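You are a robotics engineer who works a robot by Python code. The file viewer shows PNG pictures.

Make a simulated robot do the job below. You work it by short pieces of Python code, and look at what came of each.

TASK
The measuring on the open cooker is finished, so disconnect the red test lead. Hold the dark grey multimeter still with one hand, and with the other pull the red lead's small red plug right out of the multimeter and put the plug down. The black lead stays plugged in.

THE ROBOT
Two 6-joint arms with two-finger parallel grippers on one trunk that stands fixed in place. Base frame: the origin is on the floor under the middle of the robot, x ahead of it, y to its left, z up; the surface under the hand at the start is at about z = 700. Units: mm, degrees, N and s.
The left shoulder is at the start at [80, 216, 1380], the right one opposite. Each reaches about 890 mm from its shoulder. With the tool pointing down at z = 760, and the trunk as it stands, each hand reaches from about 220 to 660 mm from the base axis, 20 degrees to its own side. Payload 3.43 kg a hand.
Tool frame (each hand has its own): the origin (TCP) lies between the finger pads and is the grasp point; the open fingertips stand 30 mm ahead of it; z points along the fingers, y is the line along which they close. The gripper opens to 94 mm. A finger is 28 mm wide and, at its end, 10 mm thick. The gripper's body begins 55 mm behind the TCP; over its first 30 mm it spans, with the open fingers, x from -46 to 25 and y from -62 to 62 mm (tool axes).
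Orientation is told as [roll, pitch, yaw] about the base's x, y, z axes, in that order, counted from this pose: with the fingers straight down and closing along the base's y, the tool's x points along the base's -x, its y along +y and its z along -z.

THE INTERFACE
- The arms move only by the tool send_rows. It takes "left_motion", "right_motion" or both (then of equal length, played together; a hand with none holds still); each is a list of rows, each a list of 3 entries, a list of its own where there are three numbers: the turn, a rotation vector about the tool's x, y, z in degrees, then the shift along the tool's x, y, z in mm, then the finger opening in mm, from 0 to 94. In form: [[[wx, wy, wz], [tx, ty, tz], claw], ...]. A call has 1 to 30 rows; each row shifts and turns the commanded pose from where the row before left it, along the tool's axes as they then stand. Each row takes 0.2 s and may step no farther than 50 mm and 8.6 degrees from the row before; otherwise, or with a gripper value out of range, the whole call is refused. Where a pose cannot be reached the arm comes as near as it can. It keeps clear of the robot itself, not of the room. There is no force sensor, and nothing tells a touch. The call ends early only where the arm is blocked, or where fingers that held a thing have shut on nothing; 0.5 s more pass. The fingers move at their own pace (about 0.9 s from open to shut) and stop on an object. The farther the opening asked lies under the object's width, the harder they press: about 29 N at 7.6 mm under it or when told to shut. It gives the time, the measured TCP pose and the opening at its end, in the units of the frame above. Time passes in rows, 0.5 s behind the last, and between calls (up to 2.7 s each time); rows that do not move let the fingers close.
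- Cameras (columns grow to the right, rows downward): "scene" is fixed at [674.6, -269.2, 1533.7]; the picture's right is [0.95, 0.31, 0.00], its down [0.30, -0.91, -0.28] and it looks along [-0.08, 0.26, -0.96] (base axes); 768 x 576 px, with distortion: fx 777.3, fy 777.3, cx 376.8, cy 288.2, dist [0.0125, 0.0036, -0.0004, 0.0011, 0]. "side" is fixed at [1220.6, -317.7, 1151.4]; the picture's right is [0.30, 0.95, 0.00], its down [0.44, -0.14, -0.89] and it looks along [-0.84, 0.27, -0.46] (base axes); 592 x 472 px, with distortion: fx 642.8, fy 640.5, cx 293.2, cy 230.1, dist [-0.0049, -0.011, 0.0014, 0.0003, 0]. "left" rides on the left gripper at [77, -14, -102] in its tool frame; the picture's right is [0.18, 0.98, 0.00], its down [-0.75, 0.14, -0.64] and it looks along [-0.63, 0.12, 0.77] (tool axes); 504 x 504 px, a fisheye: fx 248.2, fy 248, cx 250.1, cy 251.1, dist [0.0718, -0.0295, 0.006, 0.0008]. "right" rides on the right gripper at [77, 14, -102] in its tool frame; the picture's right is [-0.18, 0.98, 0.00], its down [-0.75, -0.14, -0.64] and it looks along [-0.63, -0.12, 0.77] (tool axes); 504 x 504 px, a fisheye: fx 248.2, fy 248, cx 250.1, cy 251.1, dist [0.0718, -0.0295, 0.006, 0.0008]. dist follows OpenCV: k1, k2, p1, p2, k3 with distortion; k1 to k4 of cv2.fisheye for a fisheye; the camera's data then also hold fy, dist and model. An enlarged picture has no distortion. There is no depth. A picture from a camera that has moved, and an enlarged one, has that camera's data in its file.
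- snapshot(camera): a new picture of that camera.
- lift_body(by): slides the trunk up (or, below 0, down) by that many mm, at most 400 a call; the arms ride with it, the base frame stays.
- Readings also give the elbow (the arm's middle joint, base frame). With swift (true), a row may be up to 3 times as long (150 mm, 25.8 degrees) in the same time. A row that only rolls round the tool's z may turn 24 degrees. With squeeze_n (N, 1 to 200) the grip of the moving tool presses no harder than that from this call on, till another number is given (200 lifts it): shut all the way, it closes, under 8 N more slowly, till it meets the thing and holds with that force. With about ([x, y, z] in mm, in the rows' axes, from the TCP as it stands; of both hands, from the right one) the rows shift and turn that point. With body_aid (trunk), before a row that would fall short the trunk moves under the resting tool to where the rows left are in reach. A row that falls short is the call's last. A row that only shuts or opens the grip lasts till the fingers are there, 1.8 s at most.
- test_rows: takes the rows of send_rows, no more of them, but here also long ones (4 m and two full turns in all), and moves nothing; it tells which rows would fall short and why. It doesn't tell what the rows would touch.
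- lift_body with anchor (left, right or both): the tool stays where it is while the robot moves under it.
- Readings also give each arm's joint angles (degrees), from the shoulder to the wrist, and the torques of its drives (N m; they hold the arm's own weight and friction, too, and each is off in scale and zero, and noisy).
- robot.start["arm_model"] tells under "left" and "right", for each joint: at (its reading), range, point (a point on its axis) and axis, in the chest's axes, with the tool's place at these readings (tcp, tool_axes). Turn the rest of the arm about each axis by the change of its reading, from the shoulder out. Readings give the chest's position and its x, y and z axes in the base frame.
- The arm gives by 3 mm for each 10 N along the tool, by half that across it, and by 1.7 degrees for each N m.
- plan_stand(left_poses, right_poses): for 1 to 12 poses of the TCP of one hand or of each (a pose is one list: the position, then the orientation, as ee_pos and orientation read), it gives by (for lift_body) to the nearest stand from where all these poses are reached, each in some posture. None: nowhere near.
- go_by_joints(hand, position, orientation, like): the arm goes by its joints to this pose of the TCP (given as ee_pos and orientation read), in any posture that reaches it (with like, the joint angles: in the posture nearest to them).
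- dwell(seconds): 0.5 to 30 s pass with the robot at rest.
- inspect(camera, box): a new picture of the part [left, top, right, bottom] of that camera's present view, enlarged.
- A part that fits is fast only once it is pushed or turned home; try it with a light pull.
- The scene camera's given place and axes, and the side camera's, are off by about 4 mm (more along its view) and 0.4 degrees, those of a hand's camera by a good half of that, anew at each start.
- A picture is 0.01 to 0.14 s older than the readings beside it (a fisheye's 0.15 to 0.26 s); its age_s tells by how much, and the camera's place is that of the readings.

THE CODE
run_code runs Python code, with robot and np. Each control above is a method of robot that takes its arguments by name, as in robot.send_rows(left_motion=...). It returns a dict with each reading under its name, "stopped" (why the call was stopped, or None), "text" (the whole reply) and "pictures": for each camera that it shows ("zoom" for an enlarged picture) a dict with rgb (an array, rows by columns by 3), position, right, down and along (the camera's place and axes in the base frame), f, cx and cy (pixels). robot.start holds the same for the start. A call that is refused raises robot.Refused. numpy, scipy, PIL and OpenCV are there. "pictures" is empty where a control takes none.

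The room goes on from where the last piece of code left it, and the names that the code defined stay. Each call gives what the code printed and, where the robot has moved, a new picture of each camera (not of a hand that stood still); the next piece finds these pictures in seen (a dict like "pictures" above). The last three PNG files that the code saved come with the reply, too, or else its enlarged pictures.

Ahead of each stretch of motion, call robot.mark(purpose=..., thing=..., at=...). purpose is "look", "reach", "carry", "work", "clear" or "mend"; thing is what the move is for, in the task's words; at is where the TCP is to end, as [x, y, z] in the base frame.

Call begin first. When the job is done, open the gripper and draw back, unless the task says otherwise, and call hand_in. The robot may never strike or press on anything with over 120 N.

Request:
begin()

```text
The code runs in /workdir/runs/start0.
time_s: 0.0
left_ee_pos: [522.8, 96.8, 946.0]
left_orientation: [0.0, 0.1, 0.0]
left_opening: 93.8
left_joint angles: [-15.1, 19.3, 0.0, 95.6, 0.0, -114.9, 15.1]
left_joint torques: [0.26, 13.69, -0.08, 6.09, 0.07, 0.04, 0.15]
left_elbow: [231.4, 173.7, 1050.0]
right_ee_pos: [582.9, -275.1, 897.7]
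right_orientation: [0.0, 0.0, 0.0]
right_opening: 93.9
right_joint angles: [6.7, 25.2, 0.0, 77.8, 0.0, -103.0, -6.7]
right_joint torques: [0.39, 14.74, 0.51, 5.91, -0.04, 0.1, -0.02]
right_elbow: [266.1, -236.8, 1070.0]
trunk travel left (down, up): [-712.0, 128.0]
chest position: [0.0, -0.1, 1381.6]
chest axes: [[1.0, 0.0, -0.0003], [0.0, 1.0, 0.0], [0.0003, 0.0, 1.0]]
at 0 s; pictures: scene, right, left, side
```

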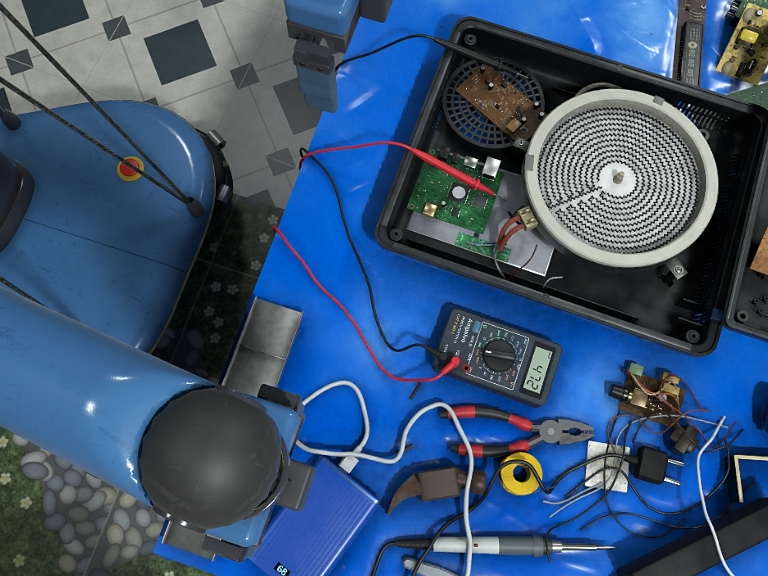

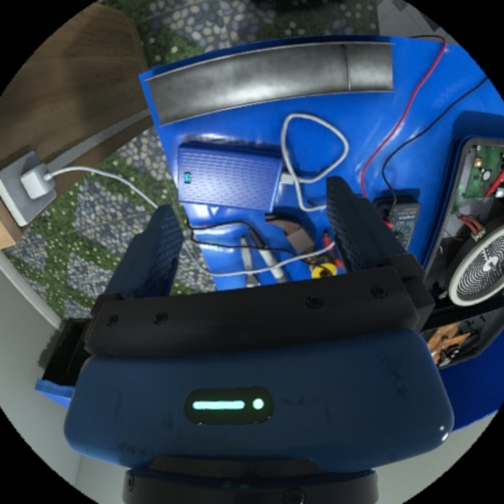

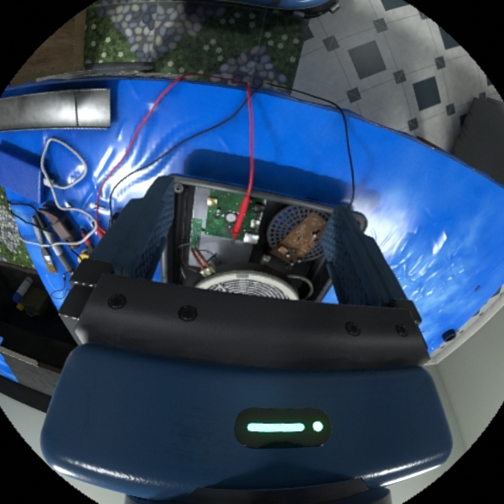

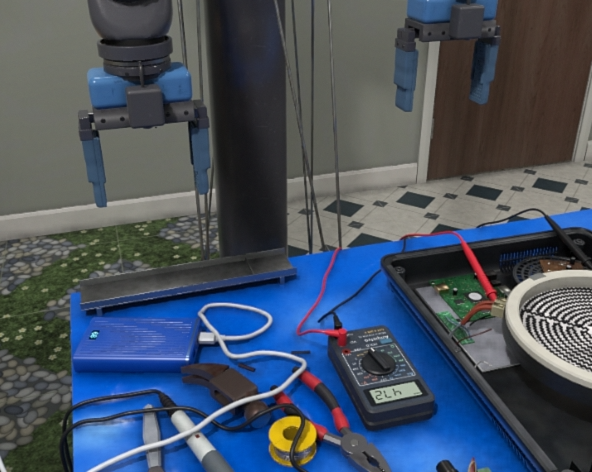

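```python
import cv2, json
from PIL import Image
print(robot.start.keys())
print(json.dumps(robot.start["arm_model"],default=str)[:3000])
a=robot.inspect(camera="scene",box=[400,290,580,425])
b=robot.inspect(camera="side",box=[285,295,455,435])
for r in (a,b):
    z=r["pictures"]["zoom"]; print({k:(v if k!='rgb' else v.shape) for k,v in z.items()}); print(r["text"])
A=a["pictures"]["zoom"];B=b["pictures"]["zoom"]
```

```text
dict_keys(['stopped', 'text', 'time_s', 'left_ee_pos', 'left_orientation', 'left_opening', 'left_joint angles', 'left_joint torques', 'left_elbow', 'right_ee_pos', 'right_orientation', 'right_opening', 'right_joint angles', 'right_joint torques', 'right_elbow', 'trunk travel left (down, up)', 'chest position', 'chest axes', 'pictures', 'arm_model'])
{"left": {"at": [-15.06, 19.35, 0.0, 95.6, 0.0, -114.95, 15.06], "range": [[-107.0, 107.0], [-66.0, 124.0], [0.0, 0.0], [2.0, 147.0], [-164.0, 164.0], [-115.0, 115.0], [-172.0, 172.0]], "point": [[79.6, 215.7, 102.1], [79.6, 215.7, 0.2], [114.4, 206.3, -102.4], [229.4, 175.4, -329.5], [333.4, 147.4, -320.1], [522.5, 96.5, -229.0], [522.5, 96.5, -299.0]], "axis": [[-0.0003, 0.0, 1.0], [-0.2599, -0.9656, 0.0], [0.0, 0.0, 0.0], [-0.2599, -0.9656, 0.0], [-0.8755, 0.2356, -0.422], [-0.2599, -0.9656, -0.0001], [-0.0002, 0.0, 1.0]], "slides": [false, false, false, false, false, false, false], "tcp": [522.5, 96.5, -434.0], "tool_axes": [[-1.0, 0.0, -0.0002], [0.0, 1.0, 0.0], [0.0002, 0.0, -1.0]]}, "right": {"at": [6.69, 25.18, 0.0, 77.83, 0.0, -103.01, -6.68], "range": [[-107.0, 107.0], [-66.0, 124.0], [0.0, 0.0], [2.0, 147.0], [-164.0, 164.0], [-115.0, 115.0], [-172.0, 172.0]], "point": [[79.6, -215.6, 102.1], [79.6, -215.6, 0.2], [125.6, -221.0, -98.2], [266.1, -237.4, -312.0], [372.7, -250.0, -325.1], [581.7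, -274.5, -276.5], [581.7, -274.5, -346.5]], "axis": [[0.0003, 0.0, -1.0], [-0.1165, -0.9932, 0.0], [0.0, 0.0, 0.0], [-0.1165, -0.9932, 0.0], [0.9676, -0.1135, 0.2254], [-0.1165, -0.9932, 0.0001], [0.0002, -0.0001, -1.0]], "slides": [false, false, false, false, false, false, false], "tcp": [581.7, -274.5, -481.5], "tool_axes": [[-1.0, 0.0001, -0.0002], [0.0001, 1.0, -0.0001], [0.0002, -0.0001, -1.0]]}}
{'position': array([ 674.6, -269.2, 1533.7]), 'right': array([0.9517, 0.307 , 0.    ]), 'down': array([ 0.2951, -0.9148, -0.2756]), 'along': array([-0.0846,  0.2623, -0.9613]), 'f': 3318.0, 'cx': -98.4, 'cy': -7.8, 'age_s': 0.031, 'rgb': (576, 768, 3)}
4.27 times; it has an f, cx and cy of its own
{'position': array([1220.6, -317.7, 1151.4]), 'right': array([0.304 , 0.9527, 0.    ]), 'down': array([ 0.4416, -0.1409, -0.8861]), 'along': array([-0.8441,  0.2694, -0.4635]), 'f': 2179.7, 'cx': 35.6, 'cy': -220.7, 'age_s': 0.033, 'rgb': (476, 592, 3)}
3.39 times; it has an f, cx and cy of its own
at 0 s; pictures: 002_zoom.png, 003_zoom.png
```

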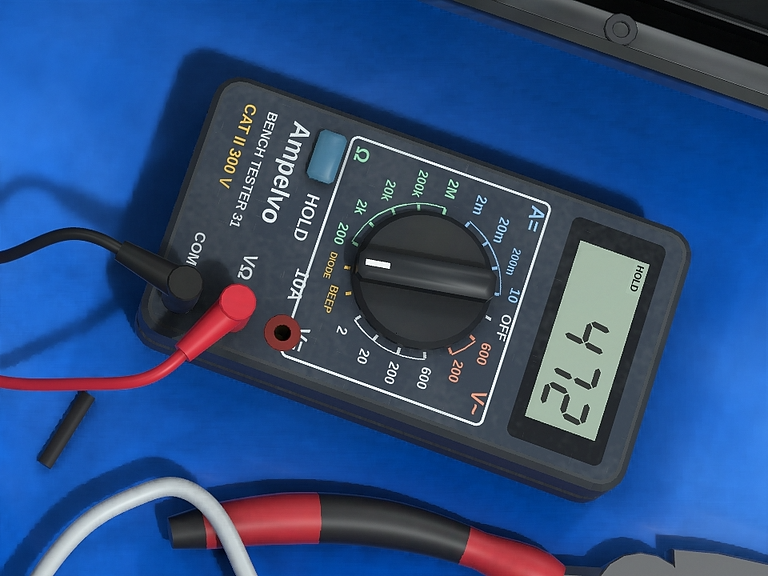

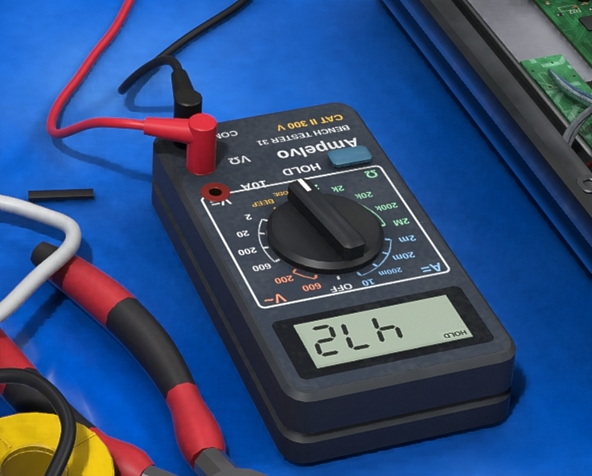

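```python
from scipy.spatial.transform import Rotation as Rot
def ray(c,u,v):
    if c.get('dist') is not None:
        K=np.array([[c['f'],0,c['cx']],[0,c.get('fy',c['f']),c['cy']],[0,0,1.]])
        p=np.array([[[u,v]]],float)
        d=np.array(c['dist'],float)
        if len(d)==4: x,y=cv2.fisheye.undistortPoints(p,K,d)[0,0]
        else: x,y=cv2.undistortPoints(p,K,d)[0,0]
    else:
        x=(u-c['cx'])/c['f']; y=(v-c['cy'])/c['f']
    d=x*np.array(c['right'])+y*np.array(c['down'])+np.array(c['along'])
    return np.array(c['position'],float), d/np.linalg.norm(d)
def tri(*obs):
    M=np.zeros((3,3));bb=np.zeros(3);rs=[ray(*o) for o in obs]
    for o,d in rs:
        P=np.eye(3)-np.outer(d,d);M+=P;bb+=P@o
    p=np.linalg.solve(M,bb)
    return p.round(1),[round(float(np.linalg.norm(np.cross(p-o,d))),1) for o,d in rs]
def onz(c,u,v,z):
    o,d=ray(c,u,v); return (o+d*(z-o[2])/d[2]).round(1)
def proj(c,P):
    P=np.atleast_2d(np.array(P,float))-np.array(c['position'])
    X=np.stack([P@np.array(c['right']),P@np.array(c['down']),P@np.array(c['along'])],1)
    K=np.array([[c['f'],0,c['cx']],[0,c.get('fy',c['f']),c['cy']],[0,0,1.]])
    if c.get('dist') is not None:
        d=np.array(c['dist'],float)
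        if len(d)==4: return cv2.fisheye.projectPoints(X[:,None],np.zeros(3),np.zeros(3),K,d)[0][:,0]
        return cv2.projectPoints(X[:,None],np.zeros(3),np.zeros(3),K,d)[0][:,0]
    return X[:,:2]/X[:,2:]*c['f']+[c['cx'],c['cy']]
S0=robot.start['pictures']
for k,c in S0.items(): print(k,{k:(v if k!='rgb' else v.shape) for k,v in c.items()})
for n,pa,pb in [('red top',(238,301),(202,121)),('10A',(282,333),(215,191)),('black top',(183,282),(188,96)),('hold',(328,154),(350,153)),('white mark',(378,264),(304,185)),
  ('lcd1',(581,239),(446,295)),('lcd2',(651,261),(473,336)),('lcd3',(594,441),(316,370)),('lcd4',(524,418),(293,325))]:
    print(n,tri((A,*pa),(B,*pb)))
A2=robot.inspect(camera="scene",box=[400,325,496,397])["pictures"]["zoom"]
B2=robot.inspect(camera="side",box=[290,300,390,380])["pictures"]["zoom"]
R2=robot.inspect(camera="right",box=[345,170,445,270])["pictures"]["zoom"]
```

```text
scene {'position': array([ 674.6, -269.2, 1533.7]), 'right': array([0.9517, 0.307 , 0.    ]), 'down': array([ 0.2951, -0.9148, -0.2756]), 'along': array([-0.0846,  0.2623, -0.9613]), 'f': 777.3, 'cx': 376.8, 'cy': 288.2, 'fy': 777.3, 'dist': array([ 0.0125,  0.0036, -0.0004,  0.0011,  0.    ]), 'model': 'radial', 'age_s': 0.031, 'rgb': (576, 768, 3)}
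right {'position': array([ 505.3, -260.6, 1000.6]), 'right': array([ 1.840e-01,  9.829e-01, -6.000e-04]), 'down': array([ 0.7543, -0.1408,  0.6412]), 'along': array([ 0.6302, -0.1184, -0.7673]), 'f': 248.2, 'cx': 250.1, 'cy': 251.1, 'fy': 248.0, 'dist': array([ 0.0718, -0.0295,  0.006 ,  0.0008]), 'model': 'fisheye', 'age_s': 0.195, 'rgb': (504, 504, 3)}
left {'position': array([ 446.8,   82.9, 1048. ]), 'right': array([-1.843e-01,  9.829e-01, -2.000e-04]), 'down': array([0.7538, 0.1414, 0.6418]), 'along': array([ 0.6308,  0.1182, -0.7669]), 'f': 248.2, 'cx': 250.1, 'cy': 251.1, 'fy': 248.0, 'dist': array([ 0.0718, -0.0295,  0.006 ,  0.0008]), 'model': 'fisheye', 'age_s': 0.162, 'rgb': (504, 504, 3)}
side {'position': array([1220.6, -317.7, 1151.4]), 'right': array([0.304 , 0.9527, 0.    ]), 'down': array([ 0.4416, -0.1409, -0.8861]), 'along': array([-0.8441,  0.2694, -0.4635]), 'f': 642.8, 'cx': 293.2, 'cy': 230.1, 'fy': 640.5, 'dist': array([-0.0049, -0.011 ,  0.0014,  0.0003,  0.    ]), 'model': 'radial', 'age_s': 0.033, 'rgb': (472, 592, 3)}
red top (array([ 706.6, -100.3,  739.4]), [1.3, 1.3])
10A (array([ 719.9, -100.7,  722.1]), [1.5, 1.5])
black top (array([692.6, -99.7, 739.2]), [1.5, 1.5])
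hold (array([718.3, -54.2, 724.7]), [1.6, 1.6])
white mark (array([737.2, -78.9, 732. ]), [1.7, 1.7])
lcd1 (array([784.6, -54.5, 721.4]), [2.0, 2.0])
lcd2 (array([802.6, -54.8, 721.2]), [1.7, 1.7])
lcd3 (array([ 800.5, -102.5,  720.1]), [1.6, 1.6])
lcd4 (array([ 782.6, -102.2,  721.2]), [2.0, 2.0])
at 0 s; pictures: 004_zoom.png, 005_zoom.png, 006_zoom.png
```

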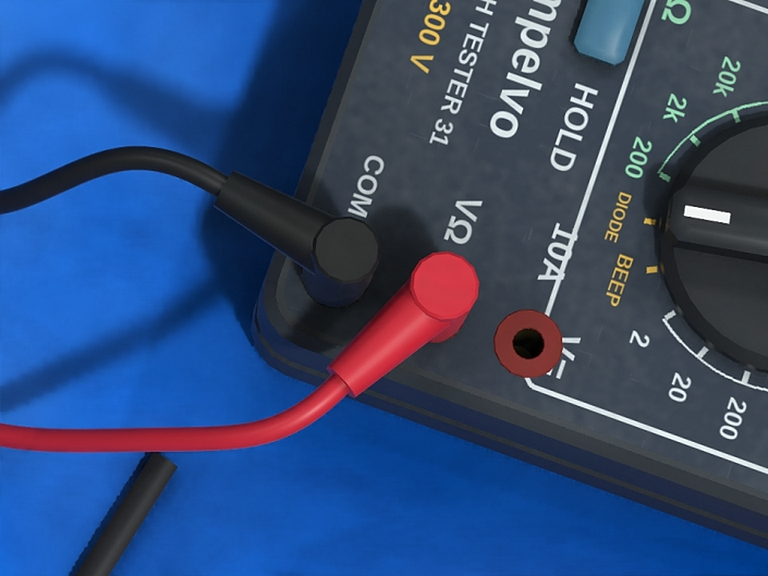

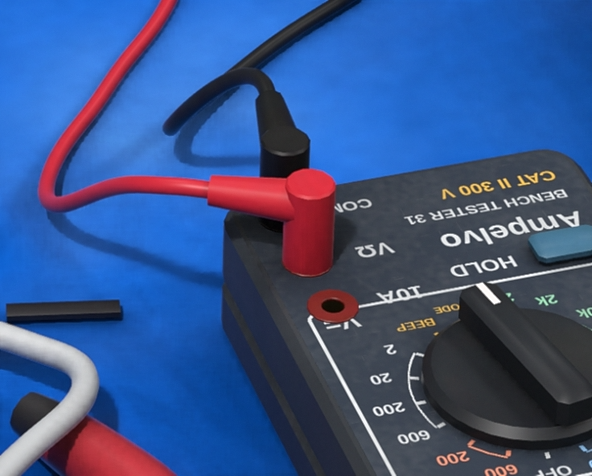

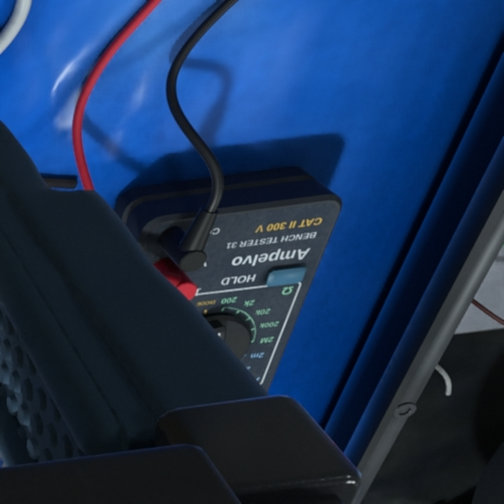

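```python
def ortho(c,z,x0,x1,y0,y1,s=4,grid=10):
    # picture: right = +x, up = +y
    xs=np.arange(x0,x1,1/s); ys=np.arange(y1,y0,-1/s)
    X,Y=np.meshgrid(xs,ys)
    uv=proj(c,np.stack([X.ravel(),Y.ravel(),np.full(X.size,z)],1)).reshape(X.shape+(2,)).astype(np.float32)
    im=cv2.remap(np.ascontiguousarray(c['rgb']),uv[...,0],uv[...,1],cv2.INTER_CUBIC)
    ov=im.copy()
    for x in range(int(np.ceil(x0/grid))*grid,int(x1),grid):
        cv2.line(ov,(int((x-x0)*s),0),(int((x-x0)*s),im.shape[0]),(255,255,0),1)
    for y in range(int(np.ceil(y0/grid))*grid,int(y1),grid):
        cv2.line(ov,(0,int((y1-y)*s)),(im.shape[1],int((y1-y)*s)),(255,255,0),1)
    im=cv2.addWeighted(im,.8,ov,.2,0)
    for x in range(int(np.ceil(x0/grid/2))*grid*2,int(x1),grid*2):
        cv2.putText(im,str(x),(int((x-x0)*s),12),0,.4,(255,255,0),1)
    for y in range(int(np.ceil(y0/grid/2))*grid*2,int(y1),grid*2):
        cv2.putText(im,str(y),(0,int((y1-y)*s)),0,.4,(255,255,0),1)
    return im
A3=robot.inspect(camera="scene",box=[330,230,690,500])["pictures"]["zoom"]
B3=robot.inspect(camera="side",box=[240,230,540,470])["pictures"]["zoom"]
Image.fromarray(ortho(A3,721,600,900,-200,40,s=4)).save('o1.png')
Image.fromarray(A3['rgb']).save('a3.png');Image.fromarray(B3['rgb']).save('b3.png')
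print('red top',tri((A2,445,285),(B2,311,183)))
print('black top',tri((A2,346,249),(B2,286,141)),tri((A2,346,249),(B2,286,141),(R2,194,261)),tri((A2,346,249),(R2,194,261)),tri((B2,286,141),(R2,194,261)))
print('red sleeve end',tri((A2,343,382),(B2,210,191)))
print('black sleeve end',tri((A2,224,190),(B2,268,94)),tri((B2,268,94),(R2,209,211)))
print('hold',tri((A,328,154),(B,350,153),(R2,286,277)))
```

```text
red top (array([ 706.6, -100.1,  739.2]), [1.5, 1.5])
black top (array([693.1, -99.6, 739. ]), [1.4, 1.4]) (array([ 694.9, -101.5,  740.5]), [2.2, 2.5, 3.1]) (array([ 693.7, -103.7,  742.7]), [2.2, 2.2]) (array([ 696.8, -101.7,  740.6]), [2.4, 2.4])
red sleeve end (array([ 697.7, -115.8,  734.7]), [1.2, 1.2])
black sleeve end (array([675.8, -96.5, 737.1]), [1.5, 1.5]) (array([678.8, -98.6, 737.9]), [2.9, 2.9])
hold (array([719.9, -56.2, 725.7]), [2.1, 2.9, 3.4])
at 0 s; pictures: o1.png, a3.png, b3.png
```

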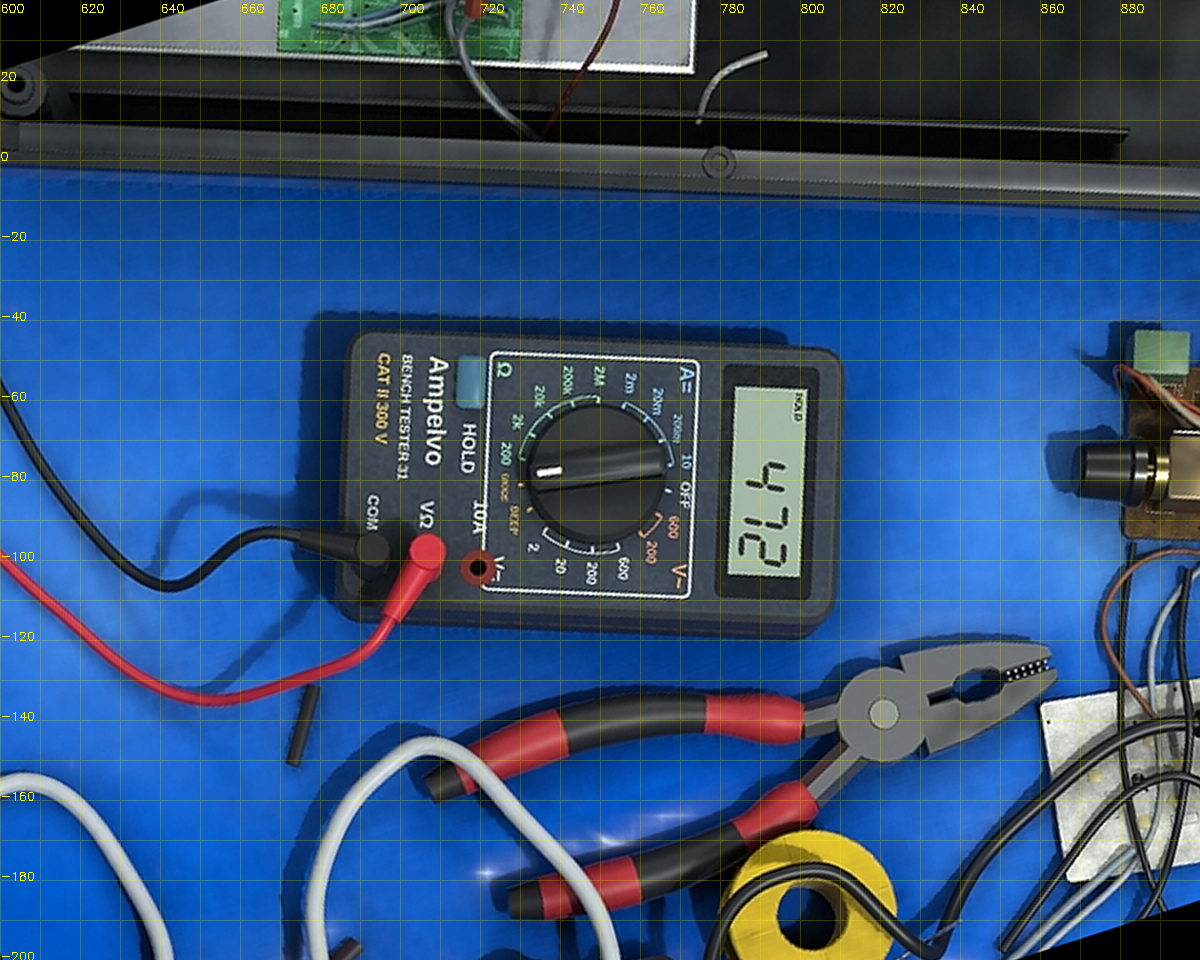

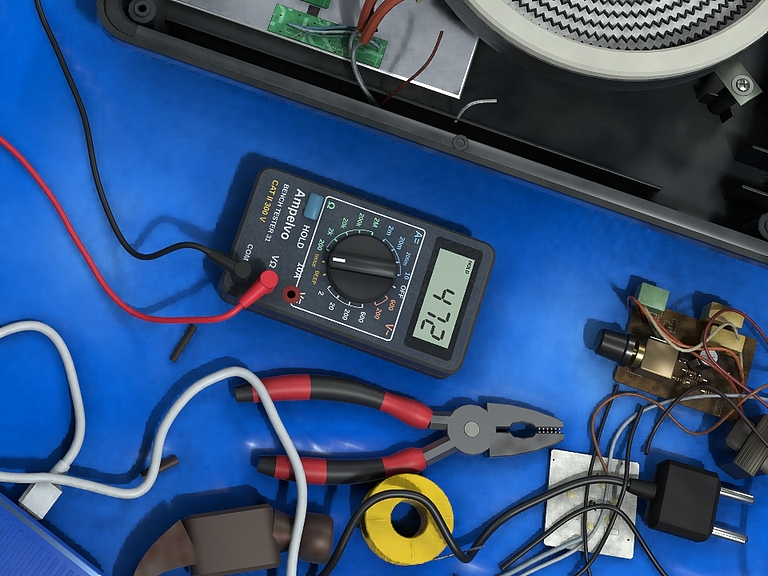

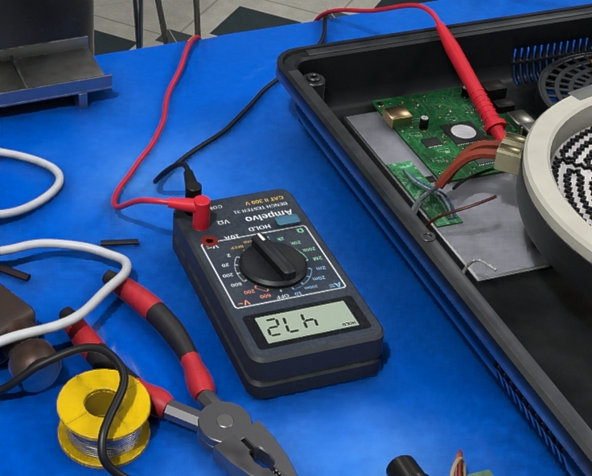

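```python
H1=robot.inspect(camera="side",box=[10,0,280,216])["pictures"]["zoom"]
H2=robot.inspect(camera="side",box=[370,0,520,120])["pictures"]["zoom"]
H3=robot.inspect(camera="scene",box=[250,0,410,120])["pictures"]["zoom"]
```

```text
at 0 s; pictures: 009_zoom.png, 010_zoom.png, 011_zoom.png
```

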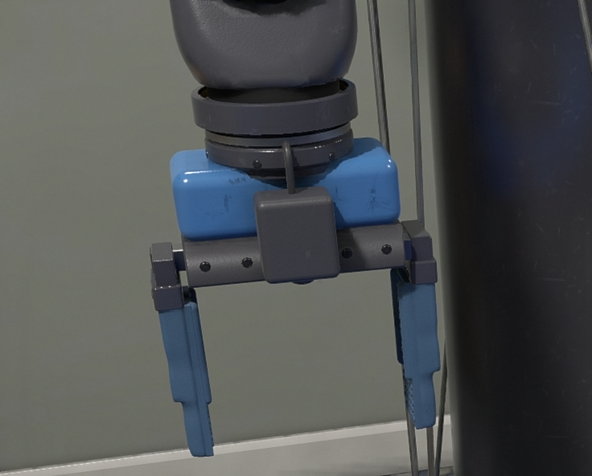

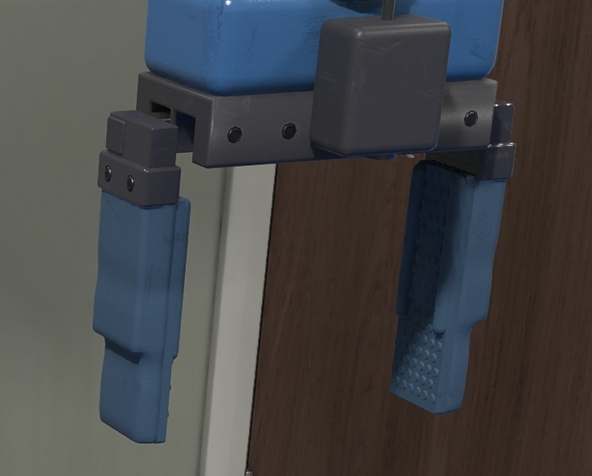

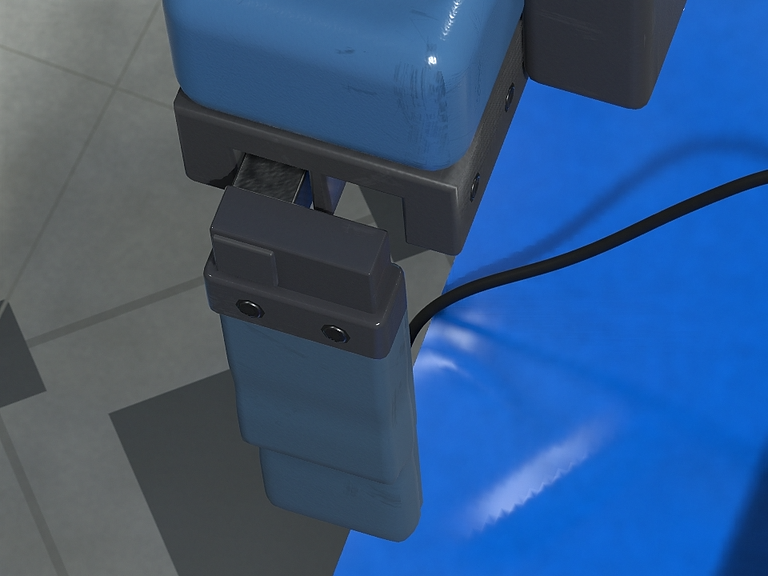

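```python
H4=robot.inspect(camera="right",box=[90,180,220,310])["pictures"]["zoom"]
H5=robot.inspect(camera="right",box=[300,160,430,290])["pictures"]["zoom"]
H6=robot.inspect(camera="scene",box=[80,360,368,576])["pictures"]["zoom"]
```

```text
at 0 s; pictures: 012_zoom.png, 013_zoom.png, 014_zoom.png
```

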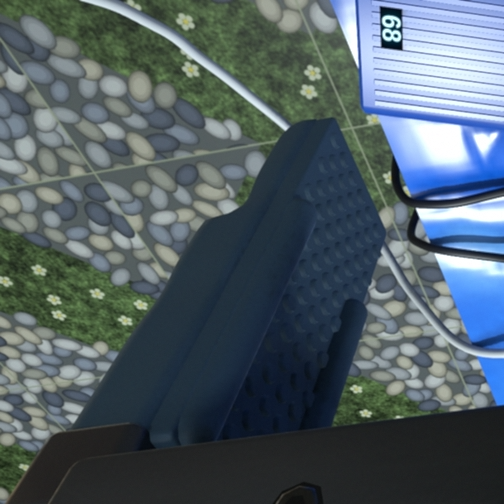

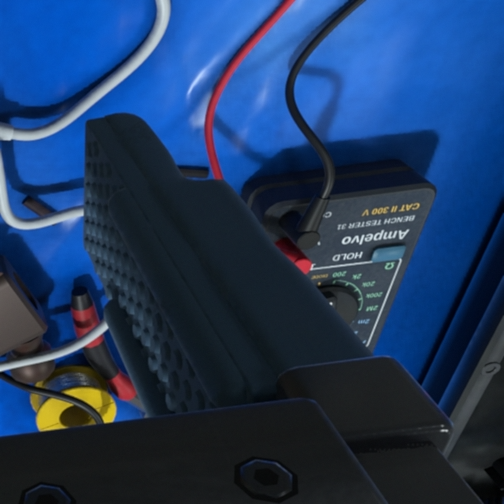

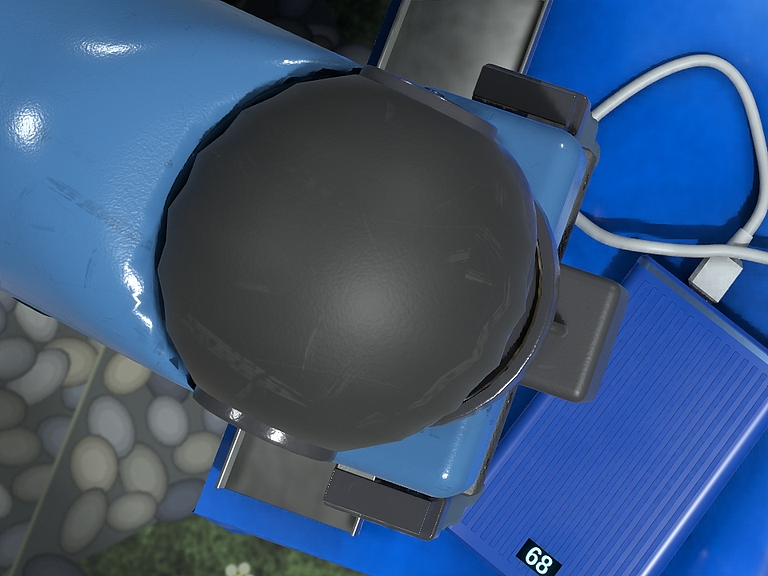

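```python
R0=np.diag([-1.,1,-1])
def Rof(rpy): return Rot.from_euler('xyz',rpy,degrees=True).as_matrix()@R0
def rpyof(R): return Rot.from_matrix(R@R0.T).as_euler('xyz',degrees=True)
def boxes(op,hand):
    h=op/2; s=1 if hand=='right' else -1
    b=[]
    for g in (1,-1):
        b.append(((-12,12),sorted((g*h,g*(h+10))),(5,30)))
        b.append(((-14,14),sorted((g*h,g*(h+14))),(-45,5)))
        b.append(((-14,14),sorted((g*h,g*(h+15))),(-68,-45)))
    b.append(((-22,22),(-50,50),(-75,-55)))
    b.append(((-22,22),(-50,50),(-112,-75)))
    b.append(((-46,-22),(-16,16),(-102,-62)))
    b.append(((-36,36),(-36,36),(-140,-110)))
    b.append(((-40,40),(-40,40),(-245,-140)))
    b.append(((22,95),(s*14-18,s*14+18),(-125,-88)))
    return b
def drawbox(im,c,p,R,b,col=(255,255,0)):
    import itertools
    C=np.array(list(itertools.product(*b)),float)
    for i in range(8):
        for j in range(i+1,8):
            if bin(i^j).count('1')==1:
                L=np.linspace(C[i],C[j],8)@R.T+p
                cv2.polylines(im,[proj(c,L).round().astype(np.int32)],False,col,1,cv2.LINE_AA)
st=robot.start
out=[]
for c,h in ((H1,'right'),(H2,'left'),(H3,'left'),(H4,'right'),(H5,'right')):
    im=np.ascontiguousarray(c['rgb']).copy()
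    for b in boxes(94,h)[:(6 if c is H4 or c is H5 else 99)]:
        if (c is H4 and b[1][0]>0) or (c is H5 and b[1][0]<0): continue
        drawbox(im,c,np.array(st[h+'_ee_pos']),Rof(st[h+'_orientation']),b)
    out.append(im)
Image.fromarray(np.hstack(out[:2])).save('m1.png');Image.fromarray(out[2]).save('m2.png');Image.fromarray(np.hstack(out[3:])).save('m3.png')
p=np.array(st['right_ee_pos']);R=Rof(st['right_orientation'])
def ony(c,u,v,y,p,R):
    o,d=ray(c,u,v);o=R.T@(o-p);d=R.T@d
    return (o+d*(y-o[1])/d[1]).round(1)
print(ony(H4,333,119,-47,p,R),ony(H4,385,232,-47,p,R),ony(H5,86,121,47,p,R),ony(H5,84,245,47,p,R))
print(R.T@(S0['right']['position']-p))
print('cooker screw',tri((A3,460,143),(B3,428,236)), 'stub', tri((A,85,395),(B,93,193)), tri((A,45,463),(B,29,195)))
print('black wire low',tri((A3,143,256),(B3,156,181)),'red wire bend',tri((A3,152,320),(B3,115,204)),'white',tri((A3,240,371),(B3,126,265)))
```

```text
[ 15.8 -47.   27.9] [-10.7 -47.   28.4] [16.5 47.  27.2] [-10.3  47.   26.9]
[  77.6   14.5 -102.9]
cooker screw (array([777.6,  -6.2, 745.1]), [2.7, 2.7]) stub (array([ 678.1, -126.1,  695.9]), [1.4, 1.4]) (array([ 673.4, -146.3,  696.5]), [0.9, 0.9])
black wire low (array([ 643.8, -102.8,  709.3]), [0.9, 0.9]) red wire bend (array([ 657.8, -132.7,  709.4]), [0.7, 0.7]) white (array([ 707.1, -142.8,  705.9]), [1.0, 1.0])
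at 0 s; pictures: m1.png, m2.png, m3.png
```

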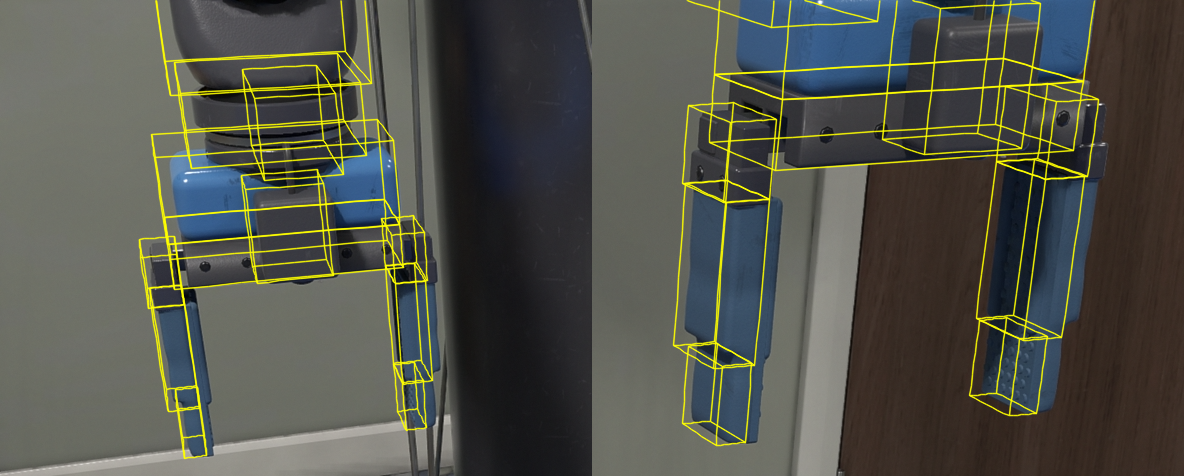

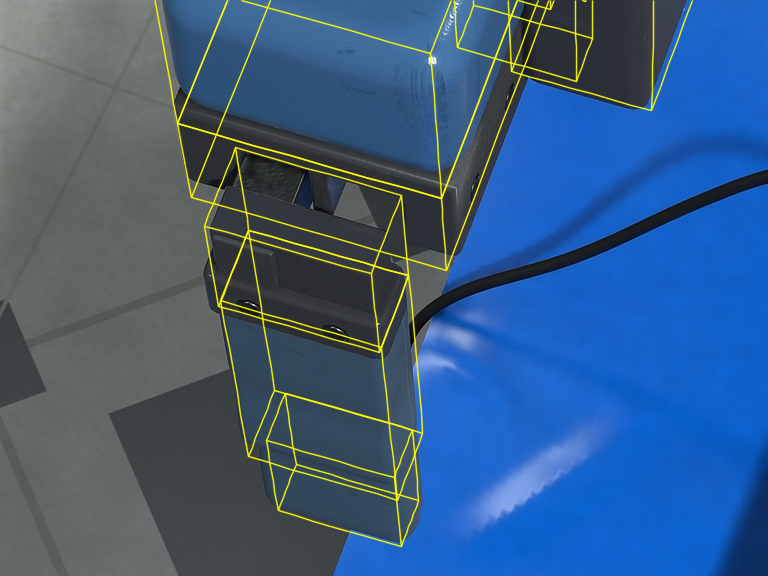

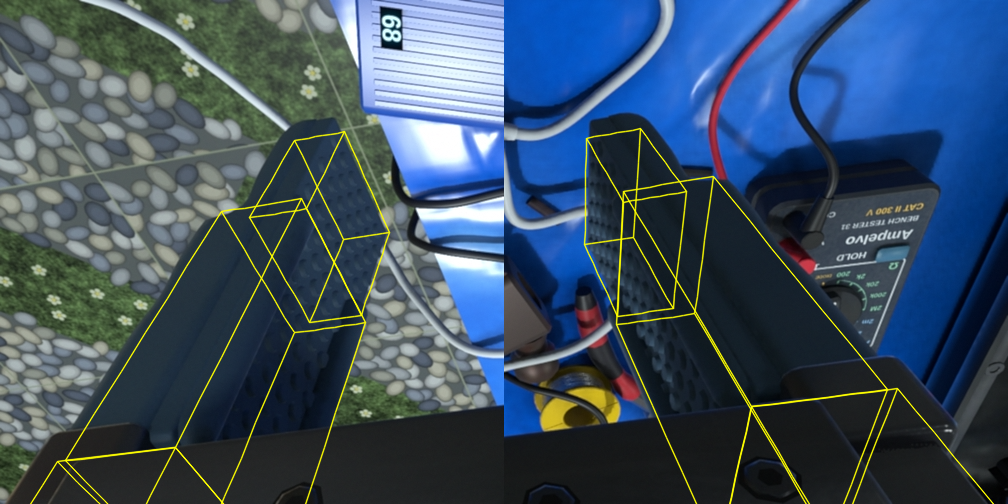

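```python
import itertools
from scipy.optimize import lsq_linear, least_squares
def boxes(op,hand):
    h=op/2; s=1 if hand=='right' else -1
    b={}
    for g in (1,-1):
        b['tip%+d'%g]=((-14,14),sorted((g*h,g*(h+10))),(5,30))
        b['fin%+d'%g]=((-14.5,14.5),sorted((g*h,g*(h+15))),(-68,5))
    b['rail']=((-25,25),(-50,50),(-85,-55))
    b['blue']=((-24,24),(-50,50),(-112,-75))
    b['box']=((-46,-22),(-17,17),(-102,-62))
    b['flange']=((-36,36),(-36,36),(-140,-110))
    b['wrist']=((-38,38),(-38,38),(-243,-140))
    b['cam']=((22,97),(s*14-20,s*14+20),(-128,-85))
    return b
def bdist(p1,R1,b1,p2,R2,b2):
    lo=[x[0] for x in b1]+[x[0] for x in b2]; hi=[x[1] for x in b1]+[x[1] for x in b2]
    r=lsq_linear(np.hstack([R1,-R2]),p2-p1,bounds=(lo,hi),method='bvls')
    return np.sqrt(2*r.cost)
Z=np.array([0,0,1.])
def right_pose(plug,phi=35,tau=5,tc=3.5,dz=-14):
    f=np.radians(phi);T=np.radians(tau)
    t=np.array([-np.cos(f),-np.sin(f),0]);c=np.array([-np.sin(f),np.cos(f),0])
    R=np.stack([np.cos(T)*t-np.sin(T)*Z,c,-np.sin(T)*t-np.cos(T)*Z],1)
    corner=np.array(plug)+tc*t+dz*Z
    return corner-R@[14,0,30],R
def left_pose(near,yaw=-2.3,tau=52,reach=21,zlow=698):
    f=np.radians(yaw);T=np.radians(tau)
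    t=np.array([-np.cos(f),-np.sin(f),0]);c=np.array([-np.sin(f),np.cos(f),0])
    R=np.stack([np.cos(T)*t-np.sin(T)*Z,c,-np.sin(T)*t-np.cos(T)*Z],1)
    up=np.array([near[0],near[1],zlow+28*np.sin(T)])-reach*t
    return up-R@[-14,0,30],R
def clear(PL,PR,ol=69,orr=20,n=5):
    bl=boxes(ol,'left');br=boxes(orr,'right')
    return sorted((round(bdist(*PL,bl[i],*PR,br[j]),1),i,j) for i in bl for j in br)[:n]
plug=np.array([706.6,-100.2,739.3]);near=(686.5,-75.5)
for tl in (48,52,55):
  for tr in (0,5):
    PL=left_pose(near,tau=tl);PR=right_pose(plug,tau=tr)
    print(tl,tr,PL[0].round(),PR[0].round(),'cam',(PL[0]+PL[1]@[77,-14,-102]).round(),[(float(a),b,c) for a,b,c in clear(PL,PR)])
PL=left_pose(near,tau=52);PR=right_pose(plug,tau=3)
def pl(P): return [float(x) for x in list(P[0])+list(rpyof(P[1]))]
print(pl(PL),pl(PR))
print(robot.plan_stand(left_poses=[pl(PL)],right_poses=[pl(PR)])['text'])
def row(P0,P1,op):
    return [Rot.from_matrix(P0[1].T@P1[1]).as_rotvec(degrees=True).tolist(),(P0[1].T@(P1[0]-P0[0])).tolist(),op]
def pose(r,h): return np.array(r[h+'_ee_pos'],float),Rof(r[h+'_orientation'])
L0=pose(st,'left');Rr0=pose(st,'right')
off=np.array([0,0,250.])
Lg=(PL[0]+off,PL[1]);Rg=(PR[0]+off,PR[1]);Rh=(Rg[0]+[0,0,50],Rg[1])
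zero=lambda o:[[0,0,0],[0,0,0],o]
r=robot.test_rows(left_motion=[row(L0,Lg,69),zero(69)],right_motion=[row(Rr0,Rh,20),row(Rh,Rg,20)])
print(r)
```

```text
48 0 [676. -75. 728.] [715. -94. 755.] cam [548. -84. 740.] [(7.1, 'tip-1', 'tip-1'), (8.0, 'box', 'rail'), (15.1, 'flange', 'cam'), (16.5, 'tip-1', 'tip+1'), (19.0, 'fin-1', 'tip+1')]
48 5 [676. -75. 728.] [713. -96. 756.] cam [548. -84. 740.] [(3.2, 'box', 'rail'), (7.1, 'tip-1', 'tip-1'), (11.8, 'flange', 'cam'), (12.6, 'blue', 'cam'), (16.3, 'tip-1', 'tip+1')]
52 0 [675. -75. 728.] [715. -94. 755.] cam [547. -84. 730.] [(6.2, 'tip-1', 'tip-1'), (13.9, 'box', 'rail'), (16.5, 'tip-1', 'tip+1'), (19.6, 'fin-1', 'tip+1'), (22.1, 'flange', 'cam')]
52 5 [675. -75. 728.] [713. -96. 756.] cam [547. -84. 730.] [(6.2, 'tip-1', 'tip-1'), (8.8, 'box', 'rail'), (16.3, 'tip-1', 'tip+1'), (18.1, 'flange', 'cam'), (18.7, 'fin-1', 'tip+1')]
55 0 [675. -75. 727.] [715. -94. 755.] cam [547. -84. 722.] [(5.5, 'tip-1', 'tip-1'), (16.5, 'tip-1', 'tip+1'), (18.4, 'box', 'rail'), (20.0, 'fin-1', 'tip+1'), (23.5, 'fin-1', 'tip-1')]
55 5 [675. -75. 727.] [713. -96. 756.] cam [547. -84. 722.] [(5.5, 'tip-1', 'tip-1'), (13.1, 'box', 'rail'), (16.3, 'tip-1', 'tip+1'), (19.1, 'fin-1', 'tip+1'), (22.7, 'fin-1', 'fin+1')]
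[675.2494875125249, -75.04813274049579, 727.5019948102639, 1.987846675914698e-16, -52.00000000000001, -2.3000000000000003] [713.8992466269439, -95.08901248856218, 755.9915894300384, -3.1805546814635168e-15, -3.0000000000000044, 35.0]
by: -400.0
{'stopped': None, 'text': 'every row is in reach', 'every row is in reach': '', 'pictures': {}}
at 0 s; pictures: scene, side
```

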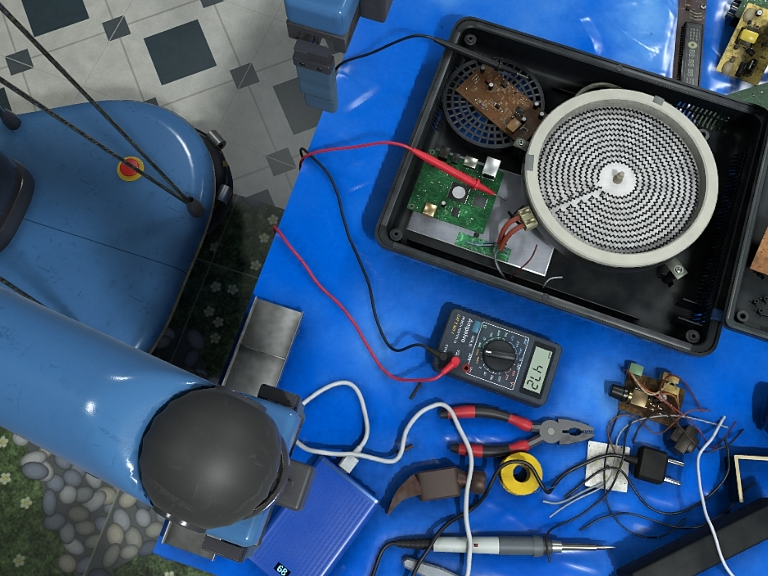

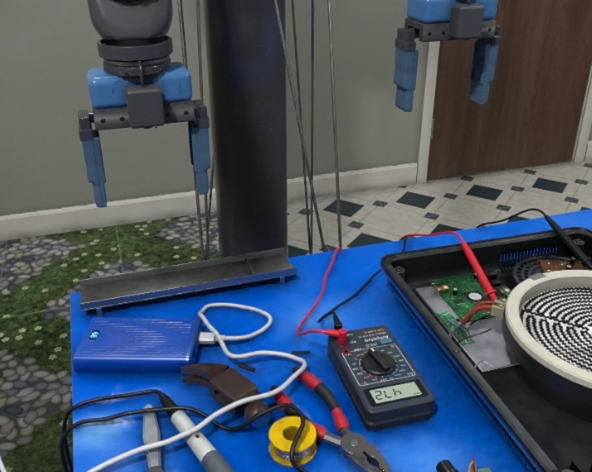

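```python
def tst(PL,PR,dz,ol=69,orr=20,dl=(0,0,0)):
    off=np.array([0,0,dz])
    Lg=(PL[0]+off+dl,PL[1]);Rg=(PR[0]+off,PR[1]);Rh=(Rg[0]+[0,0,50],Rg[1])
    return robot.test_rows(left_motion=[row(L0,Lg,ol),zero(ol),zero(ol)],right_motion=[zero(orr),row(Rr0,Rh,orr),row(Rh,Rg,orr)])['text']
for dl in ((5,0,0),(10,0,0),(20,0,0),(40,0,30),(0,0,10)):
    print(dl,tst(PL,PR,250,dl=dl))
for dz in (200,225,300,350,400):
    print(dz,tst(PL,PR,dz))
print(robot.plan_stand(left_poses=[pl(PL)])['text'],robot.plan_stand(right_poses=[pl(PR)])['text'])
AM=st['arm_model']
def fk(h,q):
    m=AM[h];R=np.eye(3);t=np.zeros(3);pts=[]
    for i in range(7):
        p=np.array(m['point'][i]);a=np.array(m['axis'][i]);pts.append(R@p+t)
        if i==2: continue
        Q=Rot.from_rotvec(a/np.linalg.norm(a)*np.radians(q[i]-m['at'][i])).as_matrix()
        t=R@(p-Q@p)+t;R=R@Q
    return R@np.array(m['tcp'])+t,R@np.array(m['tool_axes']).T,np.array(pts)
def ik(h,P,cz,q0):
    idx=[0,1,3,4,5,6];rg=np.array(AM[h]['range'])[idx]
    def f(x):
        q=np.zeros(7);q[idx]=x;p,R,_=fk(h,q)
        return np.r_[p+[0,0,cz]-P[0],3*Rot.from_matrix(R.T@P[1]).as_rotvec(degrees=True)]
    s=least_squares(f,np.clip(np.array(q0)[idx],rg[:,0]+.01,rg[:,1]-.01),bounds=(rg[:,0],rg[:,1]))
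    q=np.zeros(7);q[idx]=s.x
    return q,np.sqrt(2*s.cost),fk(h,q)[2]+[0,0,cz]
def segd(a,b,c,d):
    r=lsq_linear(np.stack([b-a,c-d],1),c-a,bounds=(0,1),method='bvls');return np.sqrt(2*r.cost)
for dz in (225,250,275,300,400):
    ql,el,pl_=ik('left',PL,1381-dz,st['left_joint angles']);qr,er,pr_=ik('right',PR,1381-dz,st['right_joint angles'])
    print(dz,ql.round(),round(el,1),pl_[3].round(),pl_[5].round(),qr.round(),round(er,1),pr_[3].round(),pr_[5].round(),segd(pl_[5],pl_[6],pr_[3],pr_[5]))
```

```text
(5, 0, 0) every row is in reach
(10, 0, 0) every row is in reach
(20, 0, 0) every row is in reach
(40, 0, 30) every row is in reach
(0, 0, 10) every row is in reach
200 every row is in reach
225 every row is in reach
300 every row is in reach
350 right hand would fall short: row 2, 3 (row 2: joint 5 at its end (1 is at the shoulder); short by 146.0 mm and 15.0 degrees; another posture of the arm reaches the last pose; with body_aid the robot looks for a place from which the rows are in reach)
400 right hand would fall short: row 2, 3 (row 2: joint 5 at its end (1 is at the shoulder); short by 234.0 mm and 22.0 degrees; the last pose is in reach with the trunk moved by 50.0 mm; with body_aid the robot looks for a place from which the rows are in reach)
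by: -400.0 by: -400.0
225 [-33.  27.   0.  70. -30. -54.  39.] 0.0 [246. 107. 851.] [514. -69. 854.] [-10.  54.   0.  39.   1. -91. -25.] 0.0 [ 391. -159.  976.] [ 705. -101.  961.] 133.24740363528133
250 [-33.  28.   0.  74. -29. -57.  37.] 0.0 [247. 106. 827.] [514. -69. 854.] [-10.  54.   0.  44.   1. -96. -24.] 0.0 [ 391. -159.  950.] [ 705. -101.  961.] 120.99702401407495
275 [-33.  28.   0.  78. -28. -61.  34.] 0.0 [250. 104. 804.] [514. -69. 854.] [ -10.   55.    0.   48.    1. -100.  -24.] 0.0 [ 392. -158.  928.] [ 705. -101.  961.] 110.17346774932362
300 [-33.  29.   0.  81. -27. -65.  32.] 0.0 [253. 102. 782.] [514. -69. 854.] [ -10.   56.    0.   50.    1. -103.  -24.] 0.0 [ 395. -158.  908.] [ 705. -101.  961.] 100.59831954009918
400 [-33.  35.   0.  90. -24. -78.  26.] 0.0 [278.  86. 704.] [514. -69. 854.] [ -10.   62.    0.   56.    1. -115.  -24.] 0.5 [ 412. -155.  845.] [ 706. -101.  961.] 74.59029491077878
at 0 s; pictures: scene, side
```

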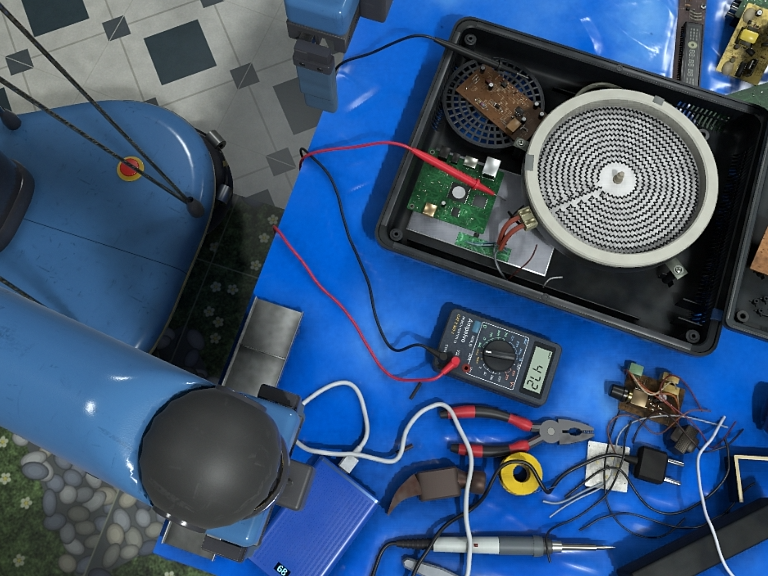

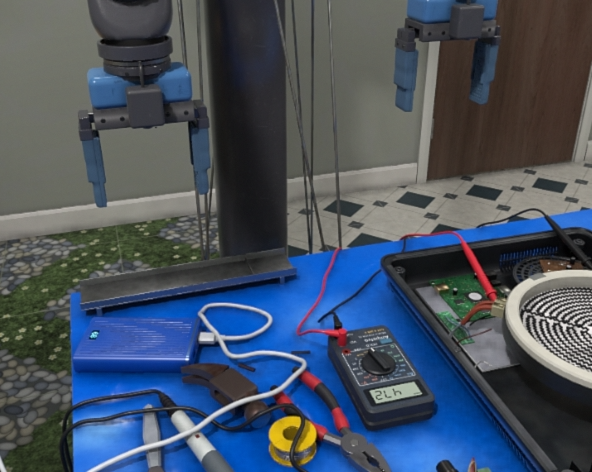

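```python
for d in (40,20,10,5,0,-10,-30):
    G=(L0[0]+[0,-124-d,-5],L0[1])
    print('side',d,robot.test_rows(right_motion=[row(Rr0,G,94)])['text'])
# fingertip to fingertip
Rt=Rof([35,0,0])
for d in (30,15,8,4,0,-6):
    tip=L0[0]+[0,-57-d,-25]
    G=(tip-Rt@[0,57,30],Rt)
    print('tip',d,robot.test_rows(right_motion=[row(Rr0,G,94)])['text'])
```

```text
side 40 every row is in reach
side 20 every row is in reach
side 10 every row is in reach
side 5 every row is in reach
side 0 every row is in reach
side -10 every row is in reach
side -30 every row is in reach
tip 30 every row is in reach
tip 15 every row is in reach
tip 8 every row is in reach
tip 4 every row is in reach
tip 0 every row is in reach
tip -6 every row is in reach
at 0 s; pictures: scene, side
```

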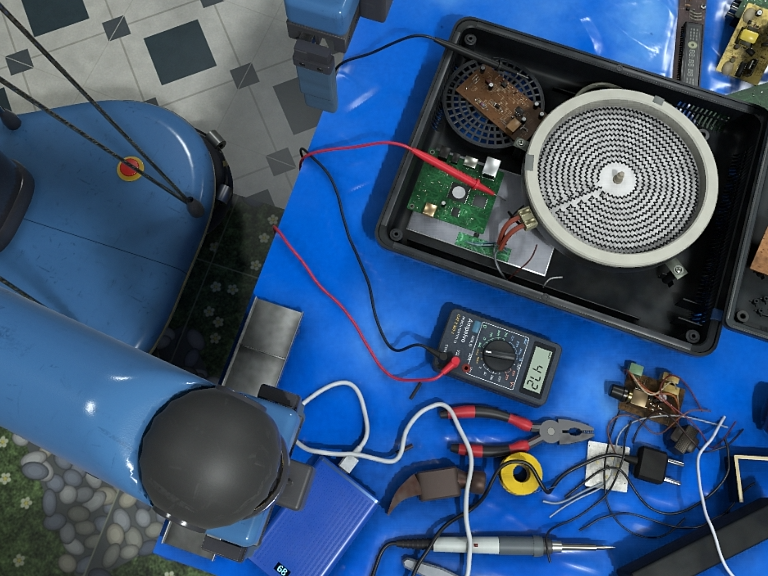

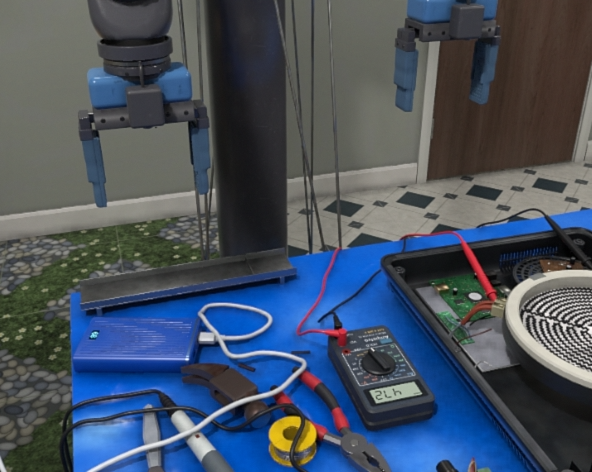

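```python
for d in (-60,-90,-124):
    G=(L0[0]+[0,-124-d,-5],L0[1])
    print('side',d,robot.test_rows(right_motion=[row(Rr0,G,94)])['text'])
A4=robot.inspect(camera="scene",box=[340,300,480,405])["pictures"]["zoom"]
B4=robot.inspect(camera="side",box=[270,240,420,360])["pictures"]["zoom"]
R4=robot.inspect(camera="right",box=[340,110,470,240])["pictures"]["zoom"]
L4=robot.inspect(camera="left",box=[60,130,190,260])["pictures"]["zoom"]
Image.fromarray(A4['rgb']).save('a4.png');Image.fromarray(B4['rgb']).save('b4.png');Image.fromarray(np.hstack([R4['rgb'],L4['rgb']])).save('h4.png')
```

```text
side -60 right hand would fall short: row 1 (row 1: the arm would meet the other arm; short by 18.0 mm and 0.0 degrees; no clear posture reaches the last pose from here; it does with the tool turned by [11.0, 11.0, 0.0] degrees about the base axes; with body_aid the robot looks for a place from which the rows are in reach)
side -90 right hand would fall short: row 1 (row 1: the arm would meet the other arm; short by 49.0 mm and 0.0 degrees; no clear posture reaches the last pose from here; it does with the tool turned by [21.0, 21.0, 0.0] degrees about the base axes; with body_aid the robot looks for a place from which the rows are in reach)
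side -124 right hand would fall short: row 1 (row 1: the arm would meet the other arm; short by 82.0 mm and 0.0 degrees; no clear posture reaches the last pose from here; it does with the tool turned by [30.0, 0.0, 0.0] degrees about the base axes; with body_aid the robot looks for a place from which the rows are in reach)
at 0 s; pictures: scene, side, a4.png, b4.png, h4.png
```

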